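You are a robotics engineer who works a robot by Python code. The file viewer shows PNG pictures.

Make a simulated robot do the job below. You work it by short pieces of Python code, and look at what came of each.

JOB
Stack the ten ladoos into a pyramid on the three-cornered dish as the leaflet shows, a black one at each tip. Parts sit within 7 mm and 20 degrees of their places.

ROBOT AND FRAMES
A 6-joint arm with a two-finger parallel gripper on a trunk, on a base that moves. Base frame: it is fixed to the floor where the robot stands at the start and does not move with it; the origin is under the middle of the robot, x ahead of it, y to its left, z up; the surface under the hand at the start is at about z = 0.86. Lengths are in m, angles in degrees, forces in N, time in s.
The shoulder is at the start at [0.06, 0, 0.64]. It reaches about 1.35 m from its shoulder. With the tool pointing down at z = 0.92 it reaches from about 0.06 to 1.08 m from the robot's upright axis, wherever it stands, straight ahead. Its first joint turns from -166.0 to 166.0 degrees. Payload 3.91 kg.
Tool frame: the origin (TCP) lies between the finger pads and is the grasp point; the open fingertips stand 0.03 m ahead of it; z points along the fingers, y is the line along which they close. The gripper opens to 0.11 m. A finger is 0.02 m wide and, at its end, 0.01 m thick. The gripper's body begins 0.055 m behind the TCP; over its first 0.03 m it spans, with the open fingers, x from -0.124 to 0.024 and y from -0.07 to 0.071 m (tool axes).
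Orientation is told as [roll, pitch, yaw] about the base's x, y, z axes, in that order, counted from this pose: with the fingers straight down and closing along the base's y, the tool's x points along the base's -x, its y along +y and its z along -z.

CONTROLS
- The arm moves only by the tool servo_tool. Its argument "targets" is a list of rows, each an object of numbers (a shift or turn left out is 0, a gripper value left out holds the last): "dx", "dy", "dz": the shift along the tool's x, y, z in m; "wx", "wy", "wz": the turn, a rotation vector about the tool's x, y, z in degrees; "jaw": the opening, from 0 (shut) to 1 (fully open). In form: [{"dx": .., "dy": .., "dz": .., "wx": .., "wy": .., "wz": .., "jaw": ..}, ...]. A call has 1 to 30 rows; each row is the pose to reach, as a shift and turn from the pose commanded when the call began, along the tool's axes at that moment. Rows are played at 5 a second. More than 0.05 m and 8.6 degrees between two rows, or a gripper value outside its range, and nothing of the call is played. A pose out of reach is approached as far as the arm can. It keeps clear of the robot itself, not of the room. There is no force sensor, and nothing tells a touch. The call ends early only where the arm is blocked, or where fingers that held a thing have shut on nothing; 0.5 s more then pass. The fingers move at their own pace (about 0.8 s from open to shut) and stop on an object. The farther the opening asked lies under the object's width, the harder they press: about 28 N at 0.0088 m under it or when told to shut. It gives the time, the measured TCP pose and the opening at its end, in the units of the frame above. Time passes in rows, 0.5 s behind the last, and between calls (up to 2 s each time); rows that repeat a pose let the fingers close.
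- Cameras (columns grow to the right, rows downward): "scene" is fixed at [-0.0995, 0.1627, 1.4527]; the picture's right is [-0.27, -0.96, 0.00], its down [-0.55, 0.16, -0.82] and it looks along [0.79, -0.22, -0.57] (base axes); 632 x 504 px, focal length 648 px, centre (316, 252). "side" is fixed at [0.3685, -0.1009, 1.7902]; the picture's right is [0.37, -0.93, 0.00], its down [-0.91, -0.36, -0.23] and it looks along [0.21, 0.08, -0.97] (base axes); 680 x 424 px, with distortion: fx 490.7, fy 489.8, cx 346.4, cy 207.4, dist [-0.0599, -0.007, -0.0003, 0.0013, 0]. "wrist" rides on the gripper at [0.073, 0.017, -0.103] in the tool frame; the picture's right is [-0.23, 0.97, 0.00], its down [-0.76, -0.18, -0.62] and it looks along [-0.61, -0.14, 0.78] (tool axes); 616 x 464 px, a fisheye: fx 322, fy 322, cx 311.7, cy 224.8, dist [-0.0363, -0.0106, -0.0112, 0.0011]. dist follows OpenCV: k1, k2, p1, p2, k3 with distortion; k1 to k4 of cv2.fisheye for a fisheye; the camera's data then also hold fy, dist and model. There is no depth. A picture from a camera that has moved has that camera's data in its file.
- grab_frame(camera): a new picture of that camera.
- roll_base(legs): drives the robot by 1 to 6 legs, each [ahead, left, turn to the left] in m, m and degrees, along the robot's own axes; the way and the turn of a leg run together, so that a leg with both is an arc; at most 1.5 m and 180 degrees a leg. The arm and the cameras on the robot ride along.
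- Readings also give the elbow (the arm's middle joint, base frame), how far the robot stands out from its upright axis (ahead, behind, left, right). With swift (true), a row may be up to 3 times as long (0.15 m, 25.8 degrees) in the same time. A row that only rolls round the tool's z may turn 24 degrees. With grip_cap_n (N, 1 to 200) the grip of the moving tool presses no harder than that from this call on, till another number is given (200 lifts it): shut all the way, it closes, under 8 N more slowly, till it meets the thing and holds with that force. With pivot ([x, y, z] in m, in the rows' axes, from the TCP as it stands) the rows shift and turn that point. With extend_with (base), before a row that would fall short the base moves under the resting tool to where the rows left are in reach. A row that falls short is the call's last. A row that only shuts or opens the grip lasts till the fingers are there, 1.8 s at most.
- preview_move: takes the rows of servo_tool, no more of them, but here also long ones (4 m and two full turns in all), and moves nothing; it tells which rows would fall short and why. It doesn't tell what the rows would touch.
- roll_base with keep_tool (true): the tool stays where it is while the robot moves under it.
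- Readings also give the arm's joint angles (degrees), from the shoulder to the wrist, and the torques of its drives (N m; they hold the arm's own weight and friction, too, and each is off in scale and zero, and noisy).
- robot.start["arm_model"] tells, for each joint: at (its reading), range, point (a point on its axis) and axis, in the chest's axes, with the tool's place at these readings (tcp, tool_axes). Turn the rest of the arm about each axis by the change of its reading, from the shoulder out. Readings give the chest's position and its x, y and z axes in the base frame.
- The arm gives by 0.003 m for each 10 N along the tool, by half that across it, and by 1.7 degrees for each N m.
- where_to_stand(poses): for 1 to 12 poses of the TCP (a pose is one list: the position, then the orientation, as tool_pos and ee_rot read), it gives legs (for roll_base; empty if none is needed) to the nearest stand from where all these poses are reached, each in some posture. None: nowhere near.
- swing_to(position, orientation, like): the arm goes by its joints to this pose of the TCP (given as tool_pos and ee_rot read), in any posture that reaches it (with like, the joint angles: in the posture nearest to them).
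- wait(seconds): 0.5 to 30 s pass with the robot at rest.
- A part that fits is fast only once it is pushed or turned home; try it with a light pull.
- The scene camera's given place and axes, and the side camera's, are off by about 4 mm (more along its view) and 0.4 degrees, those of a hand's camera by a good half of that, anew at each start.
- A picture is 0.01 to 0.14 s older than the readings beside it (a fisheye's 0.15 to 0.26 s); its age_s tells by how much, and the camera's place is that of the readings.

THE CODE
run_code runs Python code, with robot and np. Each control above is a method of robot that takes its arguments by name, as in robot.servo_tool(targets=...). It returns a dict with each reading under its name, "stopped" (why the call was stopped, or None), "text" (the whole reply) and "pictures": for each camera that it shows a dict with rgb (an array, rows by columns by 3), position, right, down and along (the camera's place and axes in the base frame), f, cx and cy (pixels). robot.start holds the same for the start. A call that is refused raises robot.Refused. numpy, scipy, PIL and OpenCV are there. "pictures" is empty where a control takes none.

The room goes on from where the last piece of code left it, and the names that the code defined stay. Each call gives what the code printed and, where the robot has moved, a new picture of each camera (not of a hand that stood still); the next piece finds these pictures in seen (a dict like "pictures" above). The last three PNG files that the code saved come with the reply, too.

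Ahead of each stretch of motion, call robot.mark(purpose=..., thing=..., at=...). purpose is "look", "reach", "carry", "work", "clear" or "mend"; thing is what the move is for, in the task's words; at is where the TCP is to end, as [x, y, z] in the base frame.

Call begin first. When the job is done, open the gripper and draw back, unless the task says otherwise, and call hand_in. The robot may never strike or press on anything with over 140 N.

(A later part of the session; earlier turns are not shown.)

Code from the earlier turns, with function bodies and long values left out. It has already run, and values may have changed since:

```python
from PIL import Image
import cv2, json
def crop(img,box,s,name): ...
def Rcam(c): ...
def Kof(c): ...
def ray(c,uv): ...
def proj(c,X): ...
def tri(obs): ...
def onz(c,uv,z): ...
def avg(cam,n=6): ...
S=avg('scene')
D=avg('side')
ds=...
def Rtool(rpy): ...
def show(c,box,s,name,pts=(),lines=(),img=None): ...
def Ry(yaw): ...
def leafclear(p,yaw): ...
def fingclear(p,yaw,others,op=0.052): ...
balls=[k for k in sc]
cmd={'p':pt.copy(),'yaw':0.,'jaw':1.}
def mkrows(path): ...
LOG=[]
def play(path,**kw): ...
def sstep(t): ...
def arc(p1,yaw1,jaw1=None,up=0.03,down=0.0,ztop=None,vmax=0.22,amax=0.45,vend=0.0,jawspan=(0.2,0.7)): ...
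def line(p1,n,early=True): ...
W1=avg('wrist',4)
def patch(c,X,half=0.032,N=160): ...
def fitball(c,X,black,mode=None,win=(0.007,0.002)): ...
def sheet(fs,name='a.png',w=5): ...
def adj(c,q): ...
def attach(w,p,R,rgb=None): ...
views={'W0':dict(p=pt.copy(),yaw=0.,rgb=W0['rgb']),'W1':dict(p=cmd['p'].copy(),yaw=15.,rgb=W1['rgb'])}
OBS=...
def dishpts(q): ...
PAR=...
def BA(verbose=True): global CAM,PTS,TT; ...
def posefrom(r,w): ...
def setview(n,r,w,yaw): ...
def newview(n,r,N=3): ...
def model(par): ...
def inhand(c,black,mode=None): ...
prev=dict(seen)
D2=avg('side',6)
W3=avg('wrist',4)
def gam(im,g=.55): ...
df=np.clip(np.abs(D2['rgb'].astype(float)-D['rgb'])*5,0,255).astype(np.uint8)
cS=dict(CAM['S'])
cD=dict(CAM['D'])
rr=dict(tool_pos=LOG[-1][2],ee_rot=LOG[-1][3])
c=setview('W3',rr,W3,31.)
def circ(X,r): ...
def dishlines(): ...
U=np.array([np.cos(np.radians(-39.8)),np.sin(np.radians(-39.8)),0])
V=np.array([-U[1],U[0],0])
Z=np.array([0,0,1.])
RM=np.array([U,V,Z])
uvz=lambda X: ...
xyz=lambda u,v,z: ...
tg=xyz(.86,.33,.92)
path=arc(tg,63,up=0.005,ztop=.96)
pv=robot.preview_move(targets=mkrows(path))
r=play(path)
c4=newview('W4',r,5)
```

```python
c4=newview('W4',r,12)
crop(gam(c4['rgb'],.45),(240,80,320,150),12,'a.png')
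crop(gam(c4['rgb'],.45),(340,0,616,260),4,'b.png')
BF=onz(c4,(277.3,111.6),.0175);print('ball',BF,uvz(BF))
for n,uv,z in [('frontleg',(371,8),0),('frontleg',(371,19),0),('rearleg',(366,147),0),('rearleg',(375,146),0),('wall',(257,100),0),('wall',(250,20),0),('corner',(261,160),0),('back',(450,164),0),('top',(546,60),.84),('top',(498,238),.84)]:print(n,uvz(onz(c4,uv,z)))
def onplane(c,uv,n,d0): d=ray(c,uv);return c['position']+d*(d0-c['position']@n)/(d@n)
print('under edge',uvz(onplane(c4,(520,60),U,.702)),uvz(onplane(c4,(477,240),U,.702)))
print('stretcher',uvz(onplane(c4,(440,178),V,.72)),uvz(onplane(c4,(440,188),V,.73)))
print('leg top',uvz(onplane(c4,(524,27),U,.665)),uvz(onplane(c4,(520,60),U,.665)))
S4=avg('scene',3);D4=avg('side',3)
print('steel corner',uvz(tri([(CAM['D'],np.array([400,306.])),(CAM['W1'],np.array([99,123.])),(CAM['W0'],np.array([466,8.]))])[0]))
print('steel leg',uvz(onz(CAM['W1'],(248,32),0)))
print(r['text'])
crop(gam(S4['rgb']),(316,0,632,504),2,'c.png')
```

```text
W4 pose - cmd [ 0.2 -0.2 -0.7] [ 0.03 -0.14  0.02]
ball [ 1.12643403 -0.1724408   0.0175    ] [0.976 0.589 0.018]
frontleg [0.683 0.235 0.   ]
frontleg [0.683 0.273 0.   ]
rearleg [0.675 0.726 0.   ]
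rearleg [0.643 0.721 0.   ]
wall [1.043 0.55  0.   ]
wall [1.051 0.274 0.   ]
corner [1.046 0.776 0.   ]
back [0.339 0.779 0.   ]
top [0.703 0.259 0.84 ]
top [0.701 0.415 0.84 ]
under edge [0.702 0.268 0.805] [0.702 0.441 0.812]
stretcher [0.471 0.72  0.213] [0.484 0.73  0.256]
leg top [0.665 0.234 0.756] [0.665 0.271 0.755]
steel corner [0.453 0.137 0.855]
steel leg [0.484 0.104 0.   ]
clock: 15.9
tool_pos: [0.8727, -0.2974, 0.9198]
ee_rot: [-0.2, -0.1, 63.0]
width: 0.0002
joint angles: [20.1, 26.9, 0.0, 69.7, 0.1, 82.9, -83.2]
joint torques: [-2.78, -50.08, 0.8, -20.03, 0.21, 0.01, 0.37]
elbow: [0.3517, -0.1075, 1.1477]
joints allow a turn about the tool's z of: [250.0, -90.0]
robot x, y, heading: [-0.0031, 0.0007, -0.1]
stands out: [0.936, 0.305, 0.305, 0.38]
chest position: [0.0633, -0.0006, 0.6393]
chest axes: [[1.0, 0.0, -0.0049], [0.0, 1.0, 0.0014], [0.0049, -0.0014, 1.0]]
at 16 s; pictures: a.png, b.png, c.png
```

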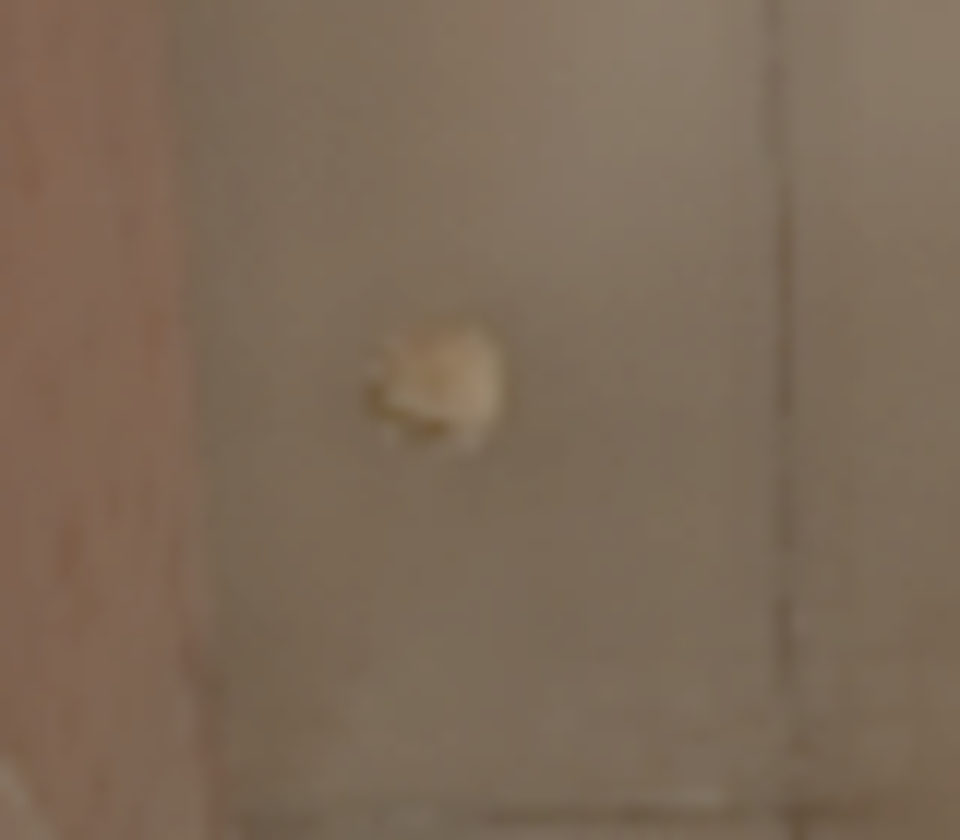

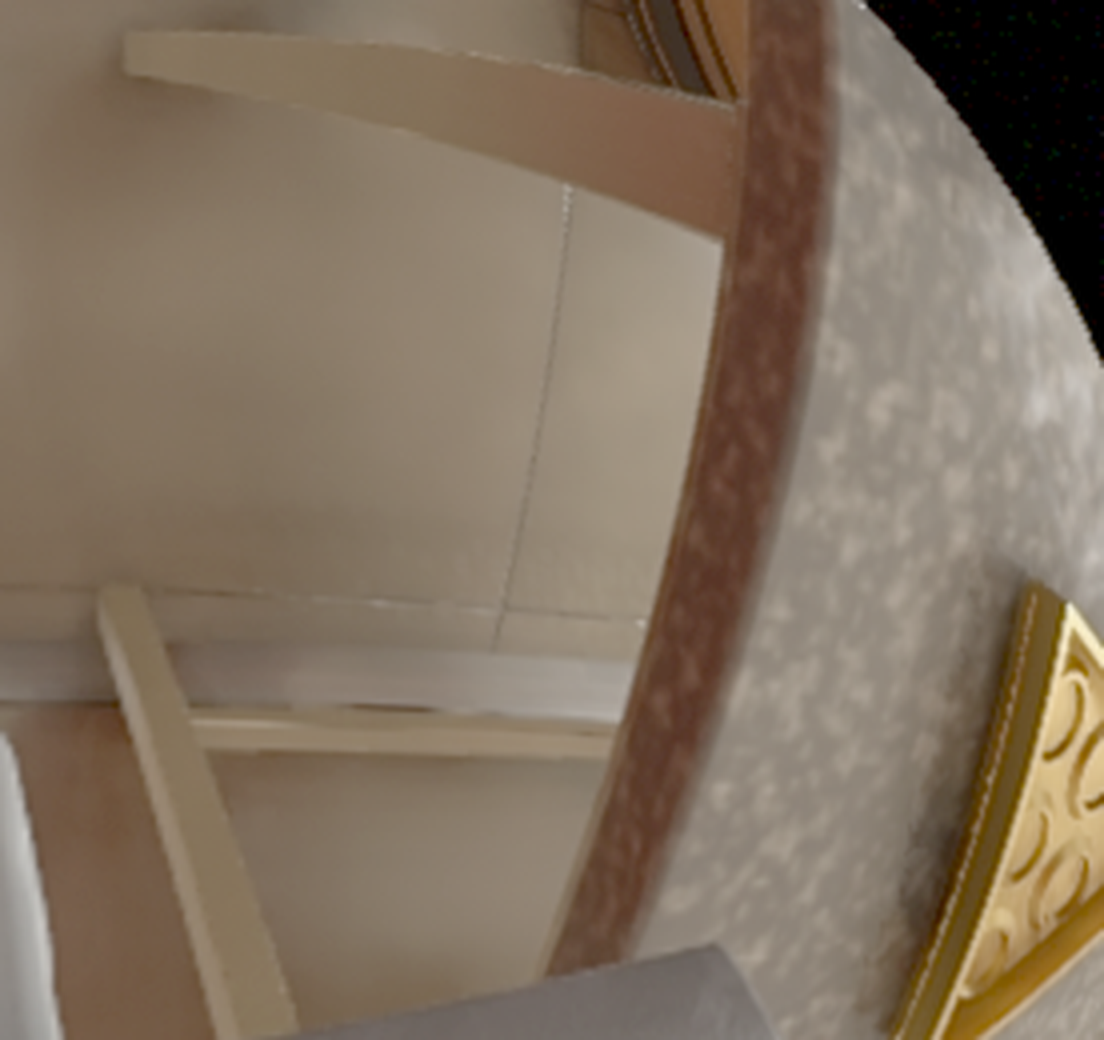

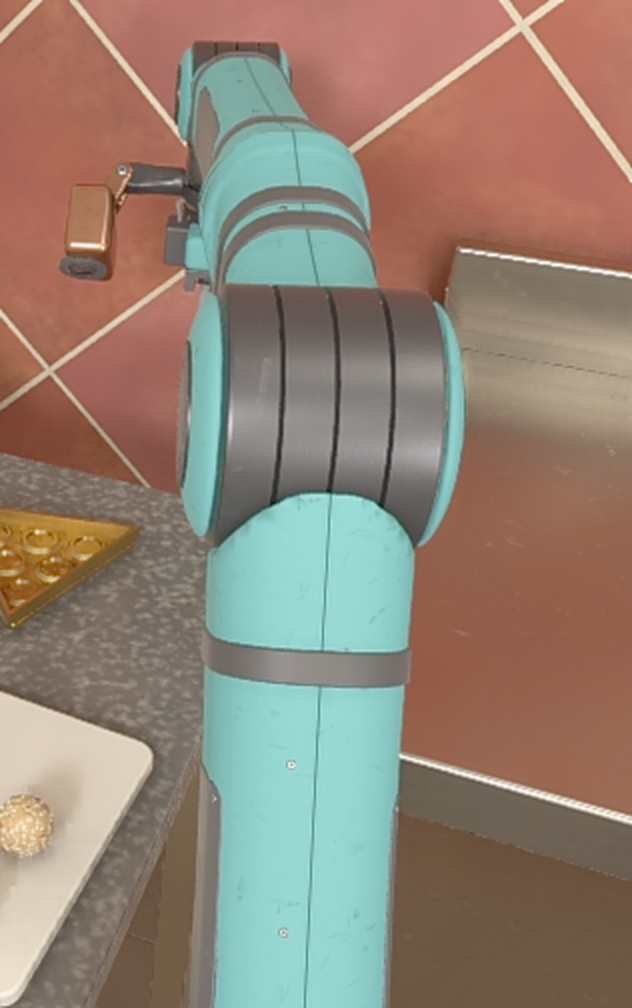

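```python
a=np.hstack([D['rgb'][125:215,345:440],D4['rgb'][125:215,345:440]]);crop(a,(0,0,190,90),8,'a.png')
def ecc(a,b,box,mode=cv2.MOTION_EUCLIDEAN,mask=None):
    A=cv2.cvtColor(a,cv2.COLOR_RGB2GRAY).astype(np.float32)[box[1]:box[3],box[0]:box[2]];B=cv2.cvtColor(b,cv2.COLOR_RGB2GRAY).astype(np.float32)[box[1]:box[3],box[0]:box[2]]
    cc,Wm=cv2.findTransformECC(A,B,np.eye(2,3,dtype=np.float32),mode,(3,200,1e-6),None if mask is None else mask[box[1]:box[3],box[0]:box[2]].copy(),1);return cc,Wm
for cn,A_,B_,box in(('D',D,D4,(345,125,440,215)),('S',S,S4,(280,235,400,325))):
    m=np.zeros(A_['rgb'].shape[:2],np.uint8);uv=proj(CAM[cn],[PTS[k] for k in 'ABC']);cv2.fillPoly(m,[uv.round().astype(np.int32)],1)
    cc,Wm=ecc(A_['rgb'],B_['rgb'],box,cv2.MOTION_AFFINE,m);q=uv-box[:2];print(cn,cc,(q@Wm[:,:2].T+Wm[:,2]-q).round(2).tolist())
c=setview('W3',rr,W3,31.)
show(c,(170,70,450,280),5,'b.png',[PTS[k] for k in ds],dishlines()[:3])
crop(D4['rgb'],(345,125,440,215),12,'c.png')
```

```text
D 0.9857473705472263 [[0.02, -0.02], [-0.03, -0.05], [-0.02, 0.03]]
S 0.9781908151548405 [[-0.01, -0.0], [0.02, -0.04], [-0.2, 0.04]]
at 16 s; pictures: a.png, b.png, c.png
```

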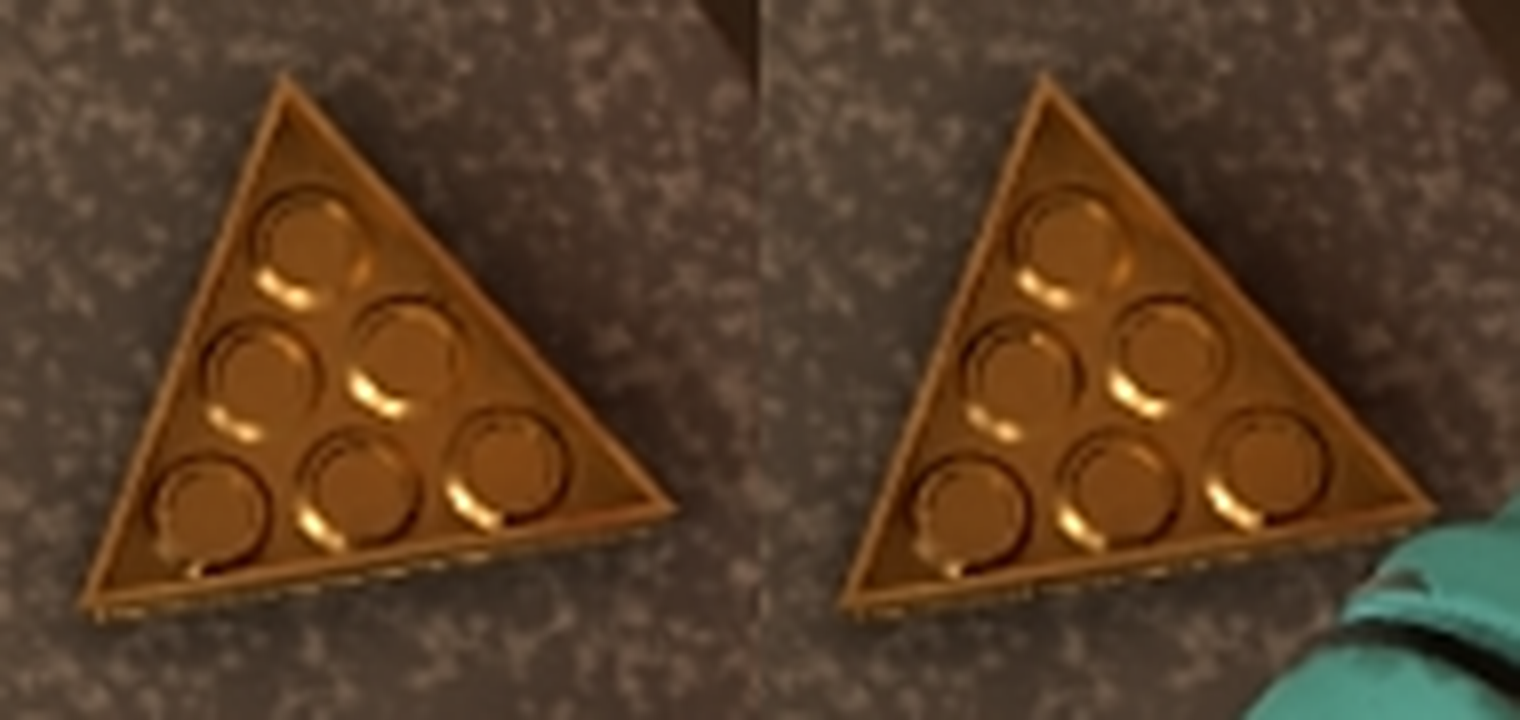

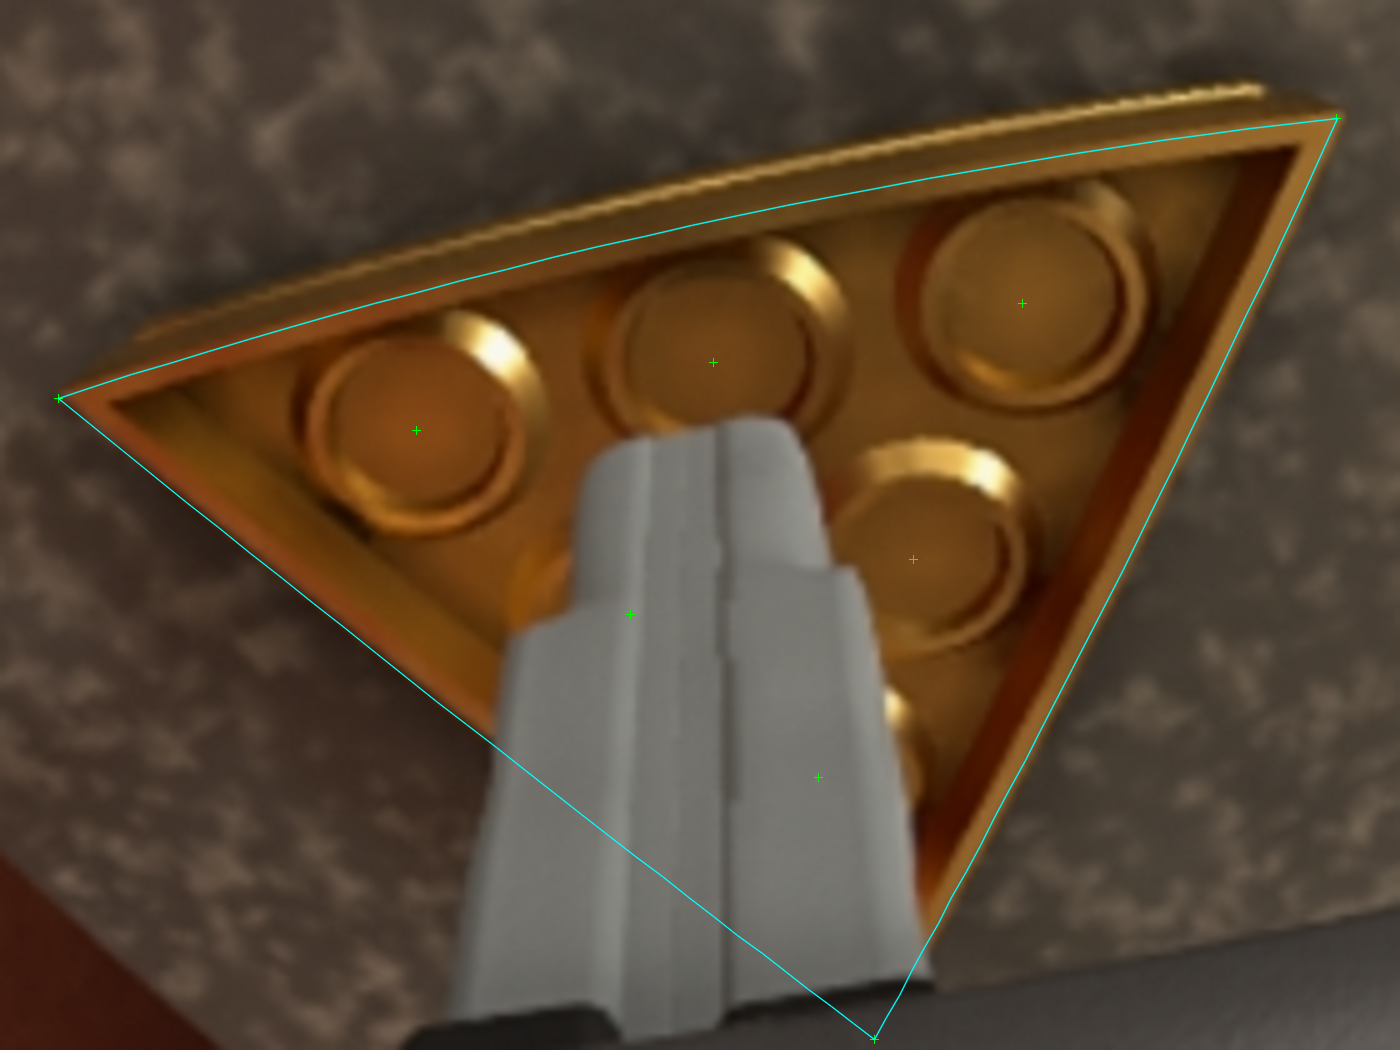

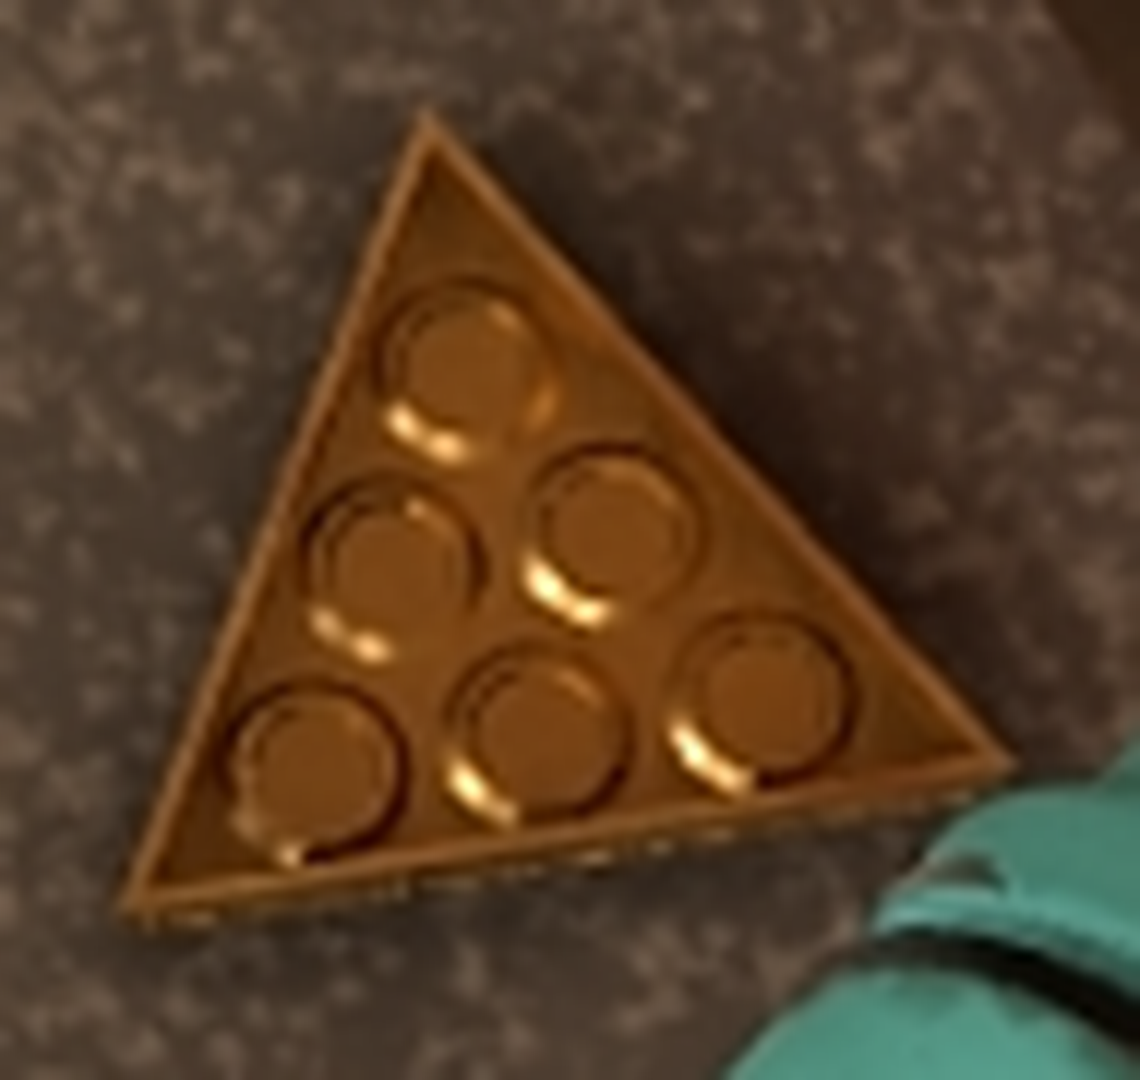

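```python
for k,v,s in[('C',(54,400),.6),('B',(1342,115),.6),('sC',(418,429),.8),('sB',(1027,297),.8),('sBC',(717,357),.8),('sAB',(918,557),1)]:OBS.append(('W3',k,np.array(v)/5+[170,70],s,None))
BA(False)
g=PTS['g5']+[0,0,.019]
yaw=20.
print(fingclear(g,yaw,[PTS[o] for o in balls if o not in('g5','g6')],.052))
robot.mark(purpose='reach',thing='golden ladoo',at=g.tolist())
path=arc(g,yaw,.052/.11,up=0.005,down=.04,ztop=.98)
r=play(path,grip_cap_n=15)
def measure(n,r,names,name='b.png'):
    c=newview(n,r);fs={}
    for k in names:
        fs[k]=f=fitball(c,PTS[k],k[0]=='k',win=(.004,.002))
        X=onz(c,f['uv'],PTS[k][2])
        print(k,'d mm',((X-PTS[k])*1000).round(1),'in tool',(views[n]['R'].T@(X-views[n]['p'])*1000).round(1),'r',round(1000*np.sin(f['ang'])*np.linalg.norm(X-c['position']),2))
    sheet(fs,name);return c,fs
c,fs=measure('W5',r,['g5','g4','g3','g2','k4'])
```

```text
rms 0.43
H [-0.07 -0.1   1.43  0.02 -0.14 -0.09] +- [0.49 0.43 0.73 0.13 0.17 0.11]
zb [867.84  17.44] +- [0.97 0.1 ]
dish [670.12 -72.57  31.2   87.36 857.2   37.98 844.93] +- [0.93 0.58 0.19 0.43 1.17 0.26 1.2 ]
W4 [0. 0. 0. 0. 0. 0.] +- [0.7  0.7  0.7  0.15 0.15 0.15]
0.008305253252458105
t 21.4 rows 22 stopped None cmd [0.3952 0.0161 0.8868] 20.0 read-cmd mm [1.3 0.5 0.1] [0.0, 0.1, 20.3] w 0.0522
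W5 pose - cmd [ 0.5  0.5 -0.6] [-0.01  0.06  0.28]
g5 d mm [-0.9 -0.1  0. ] in tool [ 1.5 -0.1 18.4] r 17.05
g4 d mm [-0.4 -0.4  0. ] in tool [22.3 60.2 18.5] r 17.38
g3 d mm [-0.9 -1.3  0. ] in tool [-48.8  74.2  18.4] r 17.09
g2 d mm [5.1 5.  0. ] in tool [-109.3  112.6   18.3] r 18.73
k4 d mm [-5.5  1.5  0. ] in tool [-86.8  15.3  18.3] r 17.94
at 21 s; pictures: scene, wrist, side, b.png
```

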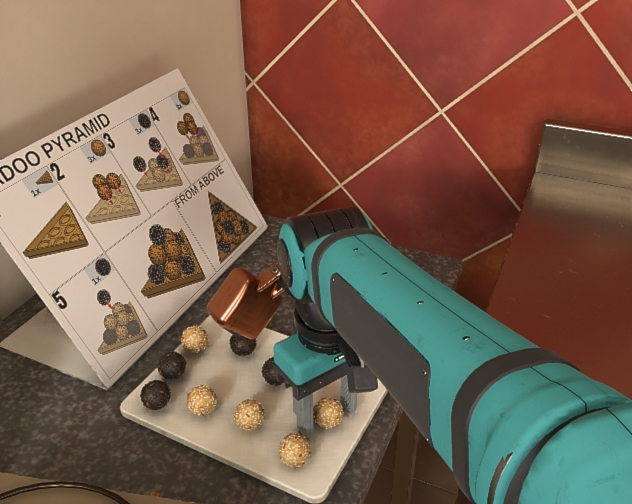

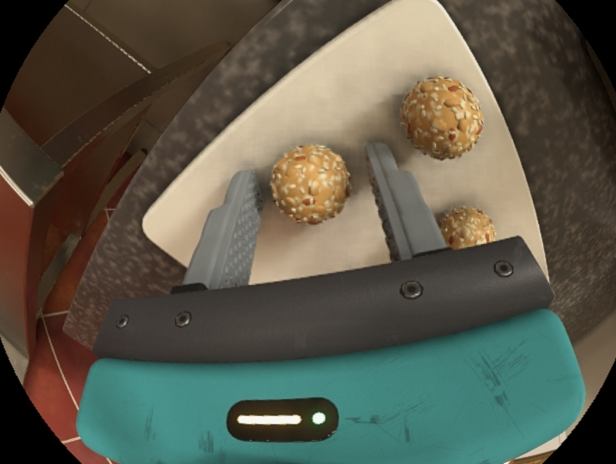

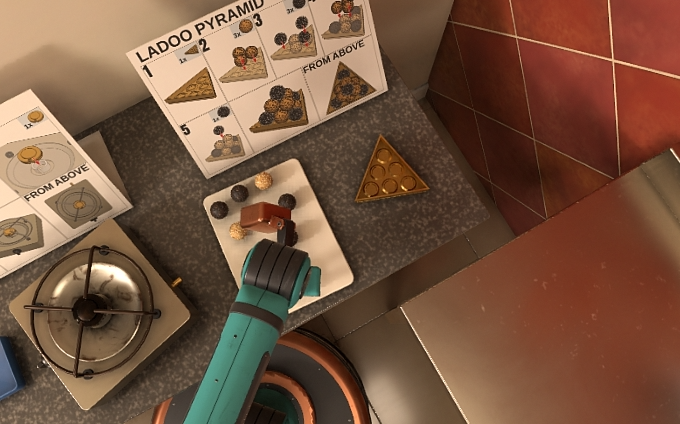

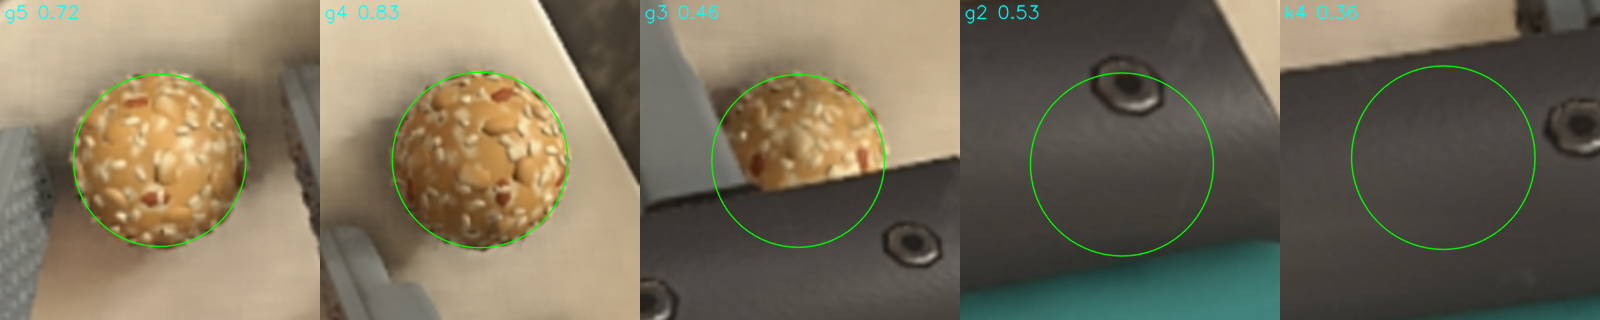

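```python
for k in('g5','g4'):OBS.append(('W5',k,fs[k]['uv'],.6,fs[k]['ang']))
GJ=.029/.11
r=play([(cmd['p'],cmd['yaw'],GJ)],grip_cap_n=200)
I0=avg('wrist',2)['rgb']
def shift(a,b,uv,rad=30):
    m=np.zeros(a.shape[:2],np.uint8);cv2.circle(m,(int(uv[0]),int(uv[1])),rad,1,-1)
    box=(int(uv[0])-60,int(uv[1])-60,int(uv[0])+60,int(uv[1])+60)
    cc,Wm=ecc(a,b,box,cv2.MOTION_AFFINE,m);q=np.array([60,60.]);return round(cc,3),(Wm[:,:2]@q+Wm[:,2]-q).round(2),np.diag(Wm).round(4)
uv=fs['g5']['uv'];print('on closing',shift(c['rgb'],I0,uv))
robot.mark(purpose='carry',thing='golden ladoo',at=[*map(float,PTS['sBC'][:2]),.879])
r=play(line(cmd['p']+[0,0,.004],2))
I1=avg('wrist',2)['rgb'];print('lifted',shift(I0,I1,uv))
r=robot.wait(seconds=2.);I2=avg('wrist',2)['rgb'];print('2 s',r['clock'],r['width'],shift(I1,I2,uv))
crop(np.hstack([i[110:270,230:400] for i in(I0,I1,I2)]),(0,0,510,160),3,'a.png')
```

```text
t 22.2 rows 1 stopped None cmd [0.3952 0.0161 0.8868] 20.0 read-cmd mm [0.8 0.5 0.4] [0.0, 0.2, 19.8] w 0.0337
on closing (0.85, array([0.23, 0.89]), array([0.9687, 0.9871], dtype=float32))
t 23.0 rows 2 stopped None cmd [0.3952 0.0161 0.8908] 20.0 read-cmd mm [1.  0.9 0.1] [0.0, 0.2, 19.8] w 0.0337
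lifted (0.999, array([0.03, 0.04]), array([0.9973, 0.9942], dtype=float32))
2 s 25.0 0.0337 (0.999, array([-0.,  0.]), array([0.9997, 1.0002], dtype=float32))
at 25 s; pictures: scene, wrist, side, a.png
```

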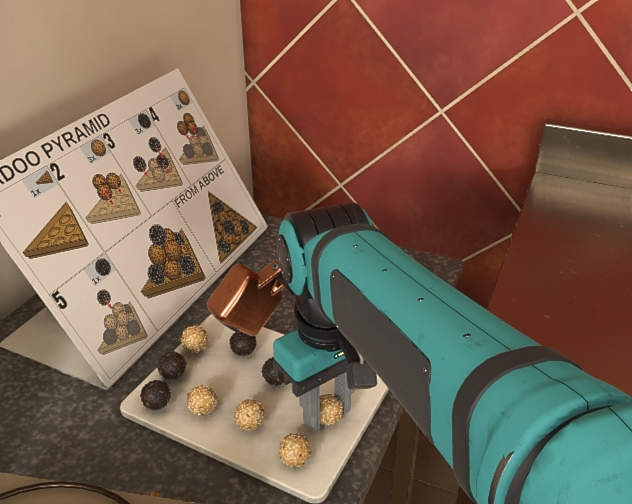

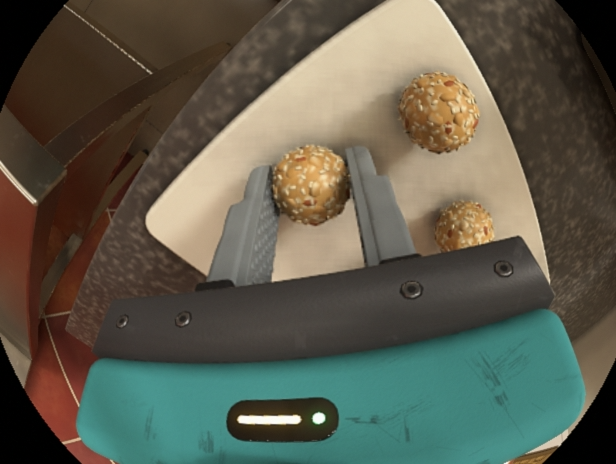

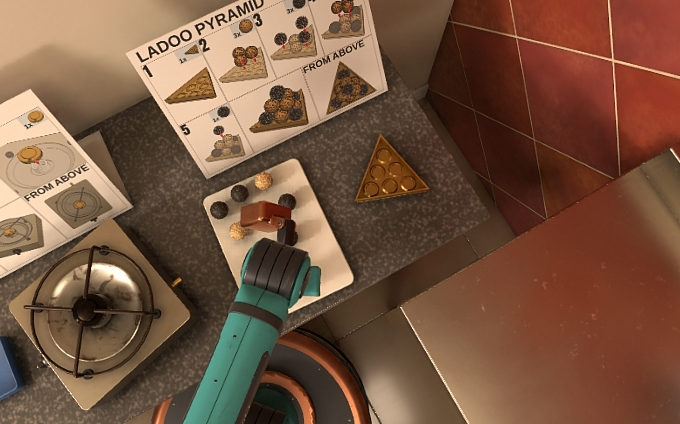

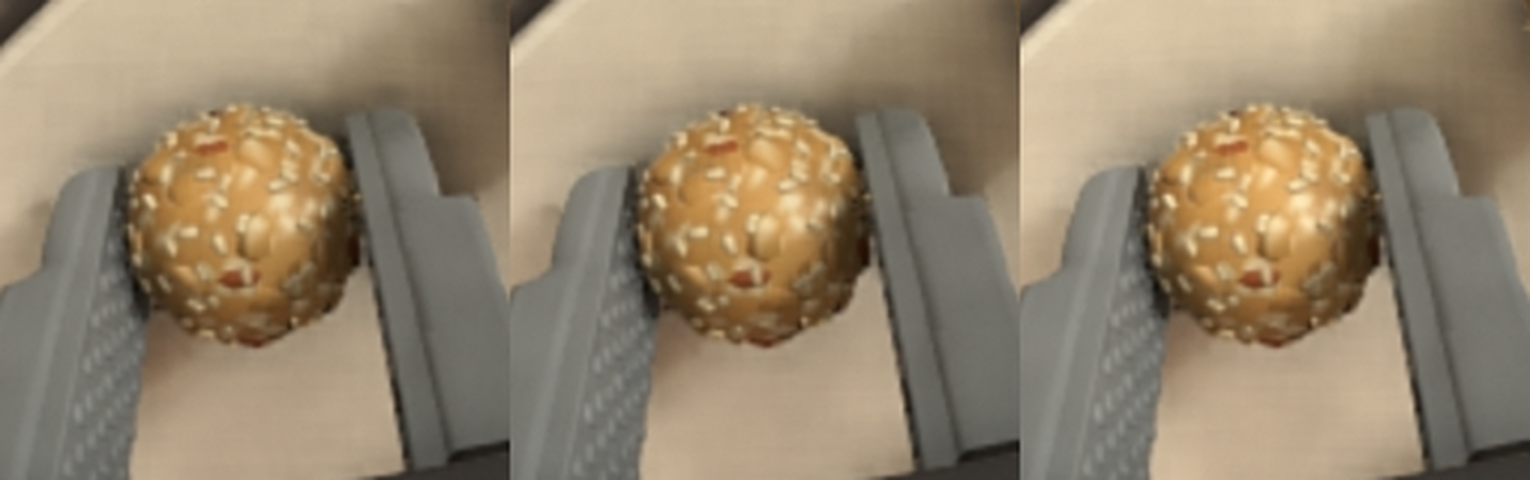

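```python
S5=avg('scene',4);c5=newview('W6',r)
cS=dict(CAM['S']);cS['rgb']=S5['rgb'];v=views['W6']
fl=[np.array([v['p']+v['R']@np.array([x,y,z]) for x,z in((-.0097,0),(-.0097,.03),(.0097,.03),(.0097,0))]) for y in(-.0173,.0173)]
def sph(c,X,r=.0175):
    d=X-c['position'];d/=np.linalg.norm(d);u=np.cross(d,[0,0.1,1]);u/=np.linalg.norm(u);w=np.cross(d,u);t=np.linspace(0,2*np.pi,50)[:,None];return X+r*(np.cos(t)*u+np.sin(t)*w)
held=np.array([.0012,0,.0184])
show(cS,(290,375,360,445),14,'b.png',[],fl+[sph(cS,v['p']+v['R']@held)])
ZB=0.8607
yaw=31.
tgt=np.r_[PTS['sBC'][:2],ZB]-Ry(yaw)@held
path=arc(tgt+[0,0,.022],yaw,up=.008,ztop=.935,vmax=.16,amax=.35)
print(np.array([q[0] for q in path]).round(3))
r=play(path)
c=newview('W7',r);print(shift(I2,c['rgb'],uv))
show(c,(160,70,460,290),5,'a.png',[PTS[k] for k in ds],dishlines())
```

```text
W6 pose - cmd [0.9 1.  0.5] [-0.07  0.13 -0.14]
[[ 0.395  0.016  0.895]
 [ 0.399  0.015  0.906]
 [ 0.416  0.008  0.915]
 [ 0.442 -0.002  0.92 ]
 [ 0.471 -0.013  0.924]
 [ 0.501 -0.025  0.926]
 [ 0.53  -0.036  0.926]
 [ 0.56  -0.048  0.925]
 [ 0.589 -0.059  0.923]
 [ 0.618 -0.07   0.919]
 [ 0.64  -0.078  0.913]
 [ 0.651 -0.083  0.905]
 [ 0.652 -0.083  0.901]]
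t 27.9 rows 13 stopped None cmd [ 0.6524 -0.0833  0.9011] 31.0 read-cmd mm [-0.1  0.8  0.7] [0.0, 0.0, 30.8] w 0.0337
W7 pose - cmd [-0.3  1.   0.8] [ 0.04 -0.01 -0.12]
(0.968, array([0.18, 0.04]), array([1.0067, 0.9952], dtype=float32))
at 28 s; pictures: scene, wrist, side, b.png, a.png
```

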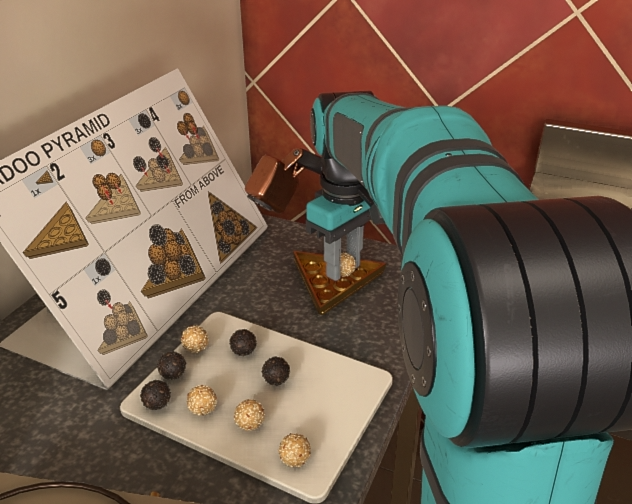

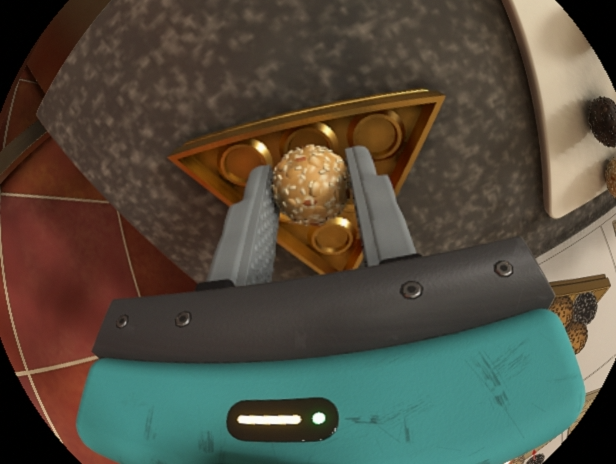

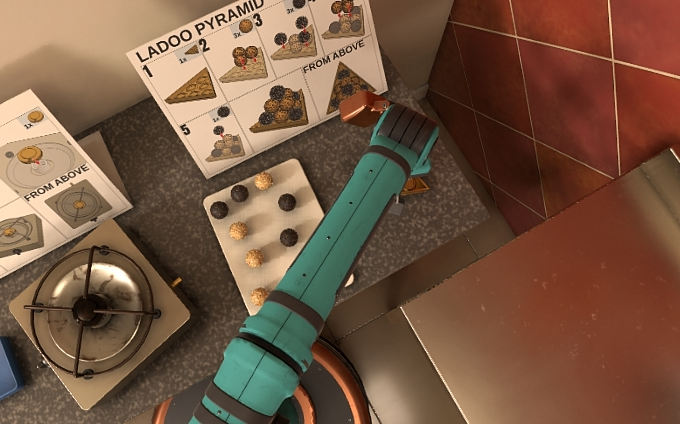

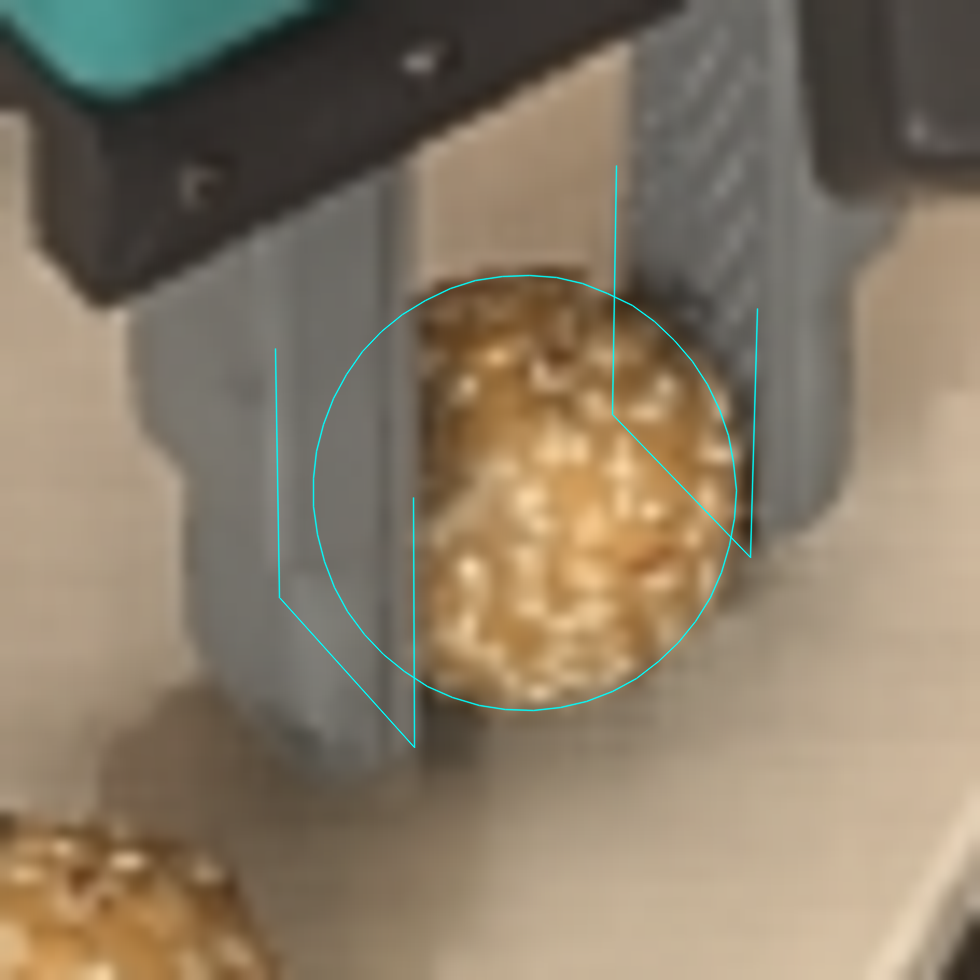

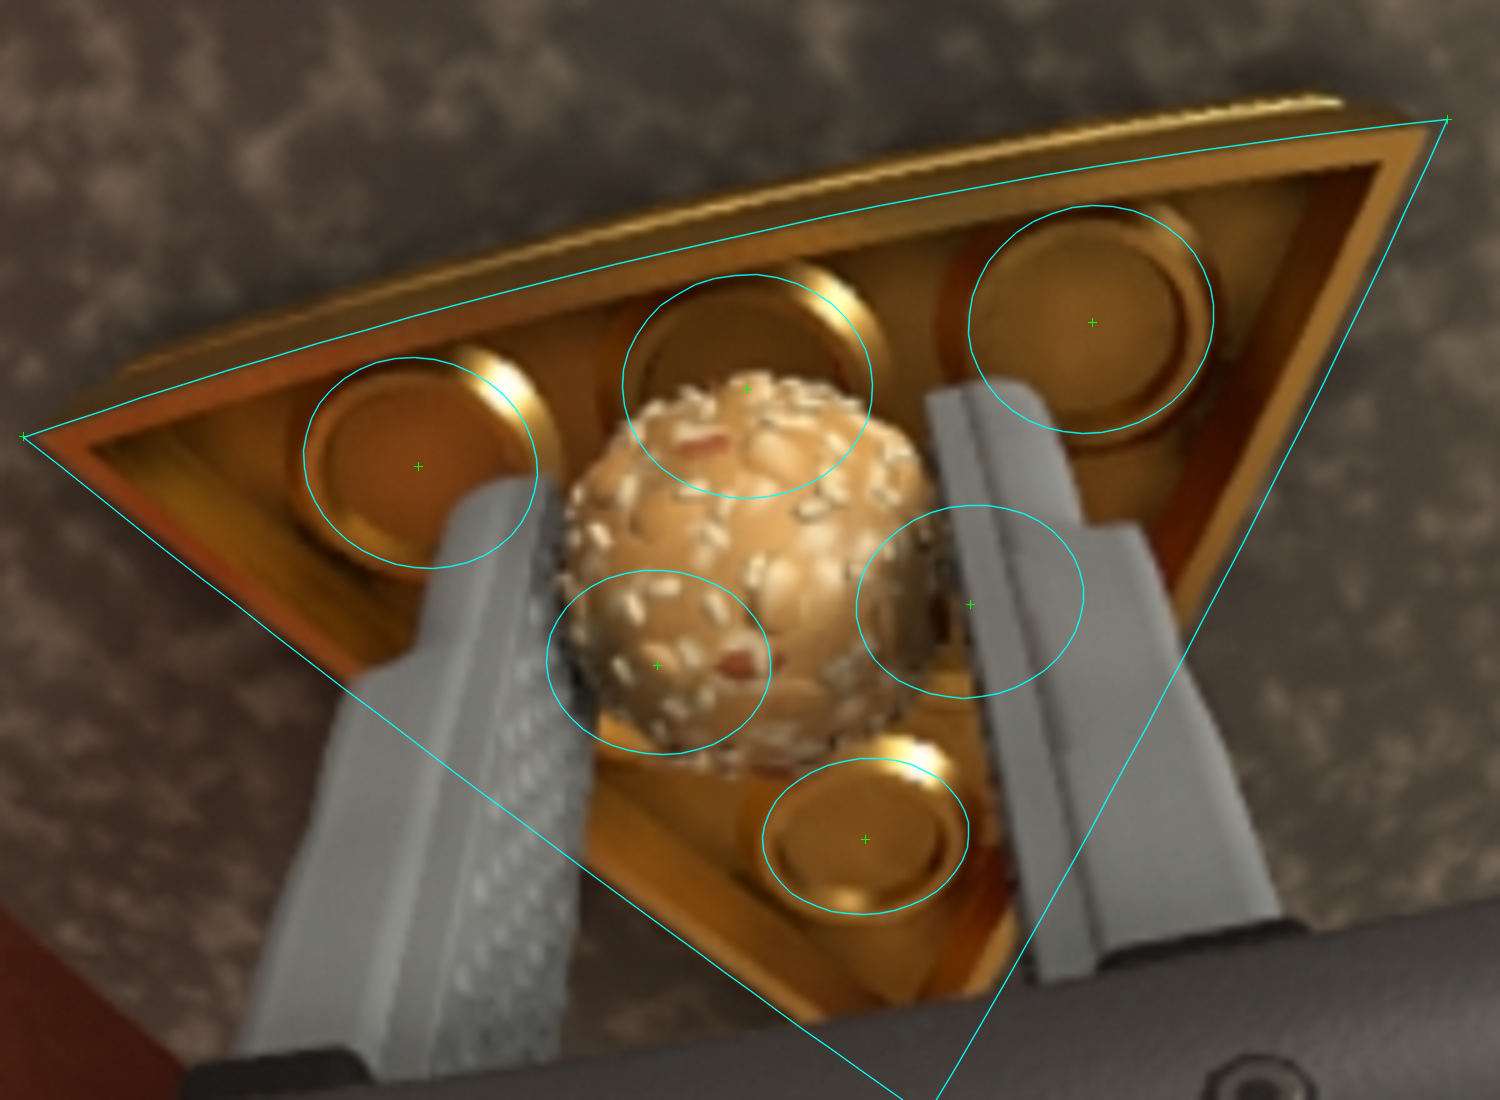

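```python
c3=attach(CAM['H'],views['W3']['p'],views['W3']['R'],views['W3']['rgb'])
for z in(.853,.857):
  for cc,o,pp in((c3,[170,70],[(108,402),(1297,147),(54,400),(1342,115)]),(c,[160,70],[(90,450),(1383,160),(38,437),(1430,127)])):
    X=[onz(cc,np.array(p)/5+o,z) for p in pp];print(z,np.linalg.norm(X[0]-X[1]),np.linalg.norm(X[2]-X[3]),(X[0]+X[1])/2)
def ortho(c,z,half=.085,N=850,ctr=None):
    ctr=np.r_[PAR['dish'][:2]/1000,z] if ctr is None else ctr
    a=np.radians(31.2);e1=np.array([np.sin(a),-np.cos(a),0]);e2=-np.array([np.cos(a),np.sin(a),0])
    g=(np.arange(N)+.5-N/2)/(N/2)*half
    X=ctr+g[None,:,None]*e1+g[:,None,None]*e2;uv=proj(c,X.reshape(-1,3)).reshape(N,N,2)-.5
    return cv2.remap(c['rgb'],uv[...,0].astype(np.float32),uv[...,1].astype(np.float32),cv2.INTER_CUBIC)
Image.fromarray(gam(np.vstack([ortho(c3,.857,N=1360)[640:1120],ortho(c,.857,N=1360)[640:1120]]),.7)).save('a.png')
```

```text
0.853 0.14280526578490813 0.15558929711996947 [ 0.63642685 -0.09308405  0.853     ]
0.853 0.14074153690856922 0.15184179571304812 [ 0.63761607 -0.09300027  0.853     ]
0.857 0.13944340163168695 0.15192647644079116 [ 0.63502591 -0.09345527  0.857     ]
0.857 0.13699912787007532 0.14780422357066897 [ 0.63610593 -0.09332757  0.857     ]
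at 28 s; pictures: a.png
```

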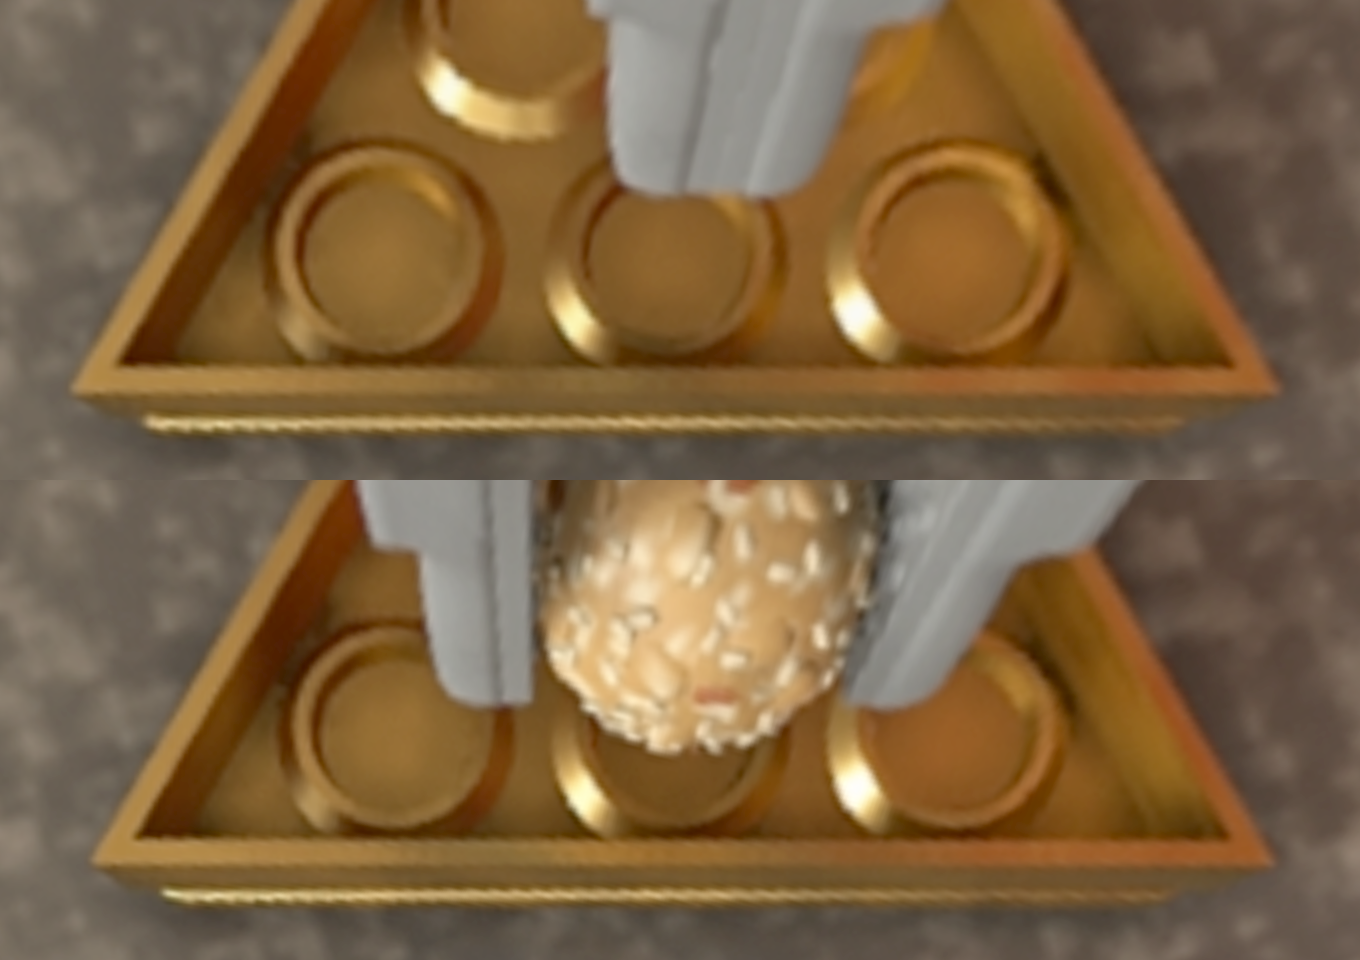

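```python
print(views['W3']['p'],W3['position'],prev['wrist']['position'],views['W7']['p'],seen['wrist']['position'],r['tool_pos'])
def fingerlines(v,w): return [np.array([v['p']+v['R']@np.array([x,y,z]) for x,z in((-.0097,0),(-.0097,.03),(.0097,.03),(.0097,0))]) for y in(-w/2-.0004,w/2+.0004)]
S7=avg('scene',4);D7=avg('side',4)
show(CAM['S'],(300,215,390,305),11,'a.png',[],fingerlines(views['W3'],.0233),img=prev['scene']['rgb'])
show(CAM['S'],(300,215,390,305),11,'b.png',[],fingerlines(views['W7'],.0337)+[sph(CAM['S'],views['W7']['p']+views['W7']['R']@held)],img=S7['rgb'])
```

```text
[ 0.64798622 -0.08576409  0.92123904] [ 0.5761 -0.1097  1.0237] [ 0.5758 -0.1089  1.0246] [ 0.65209457 -0.08230762  0.90187747] [ 0.5805 -0.1052  1.0049] [0.6523, -0.0825, 0.9018]
at 28 s; pictures: a.png, b.png
```

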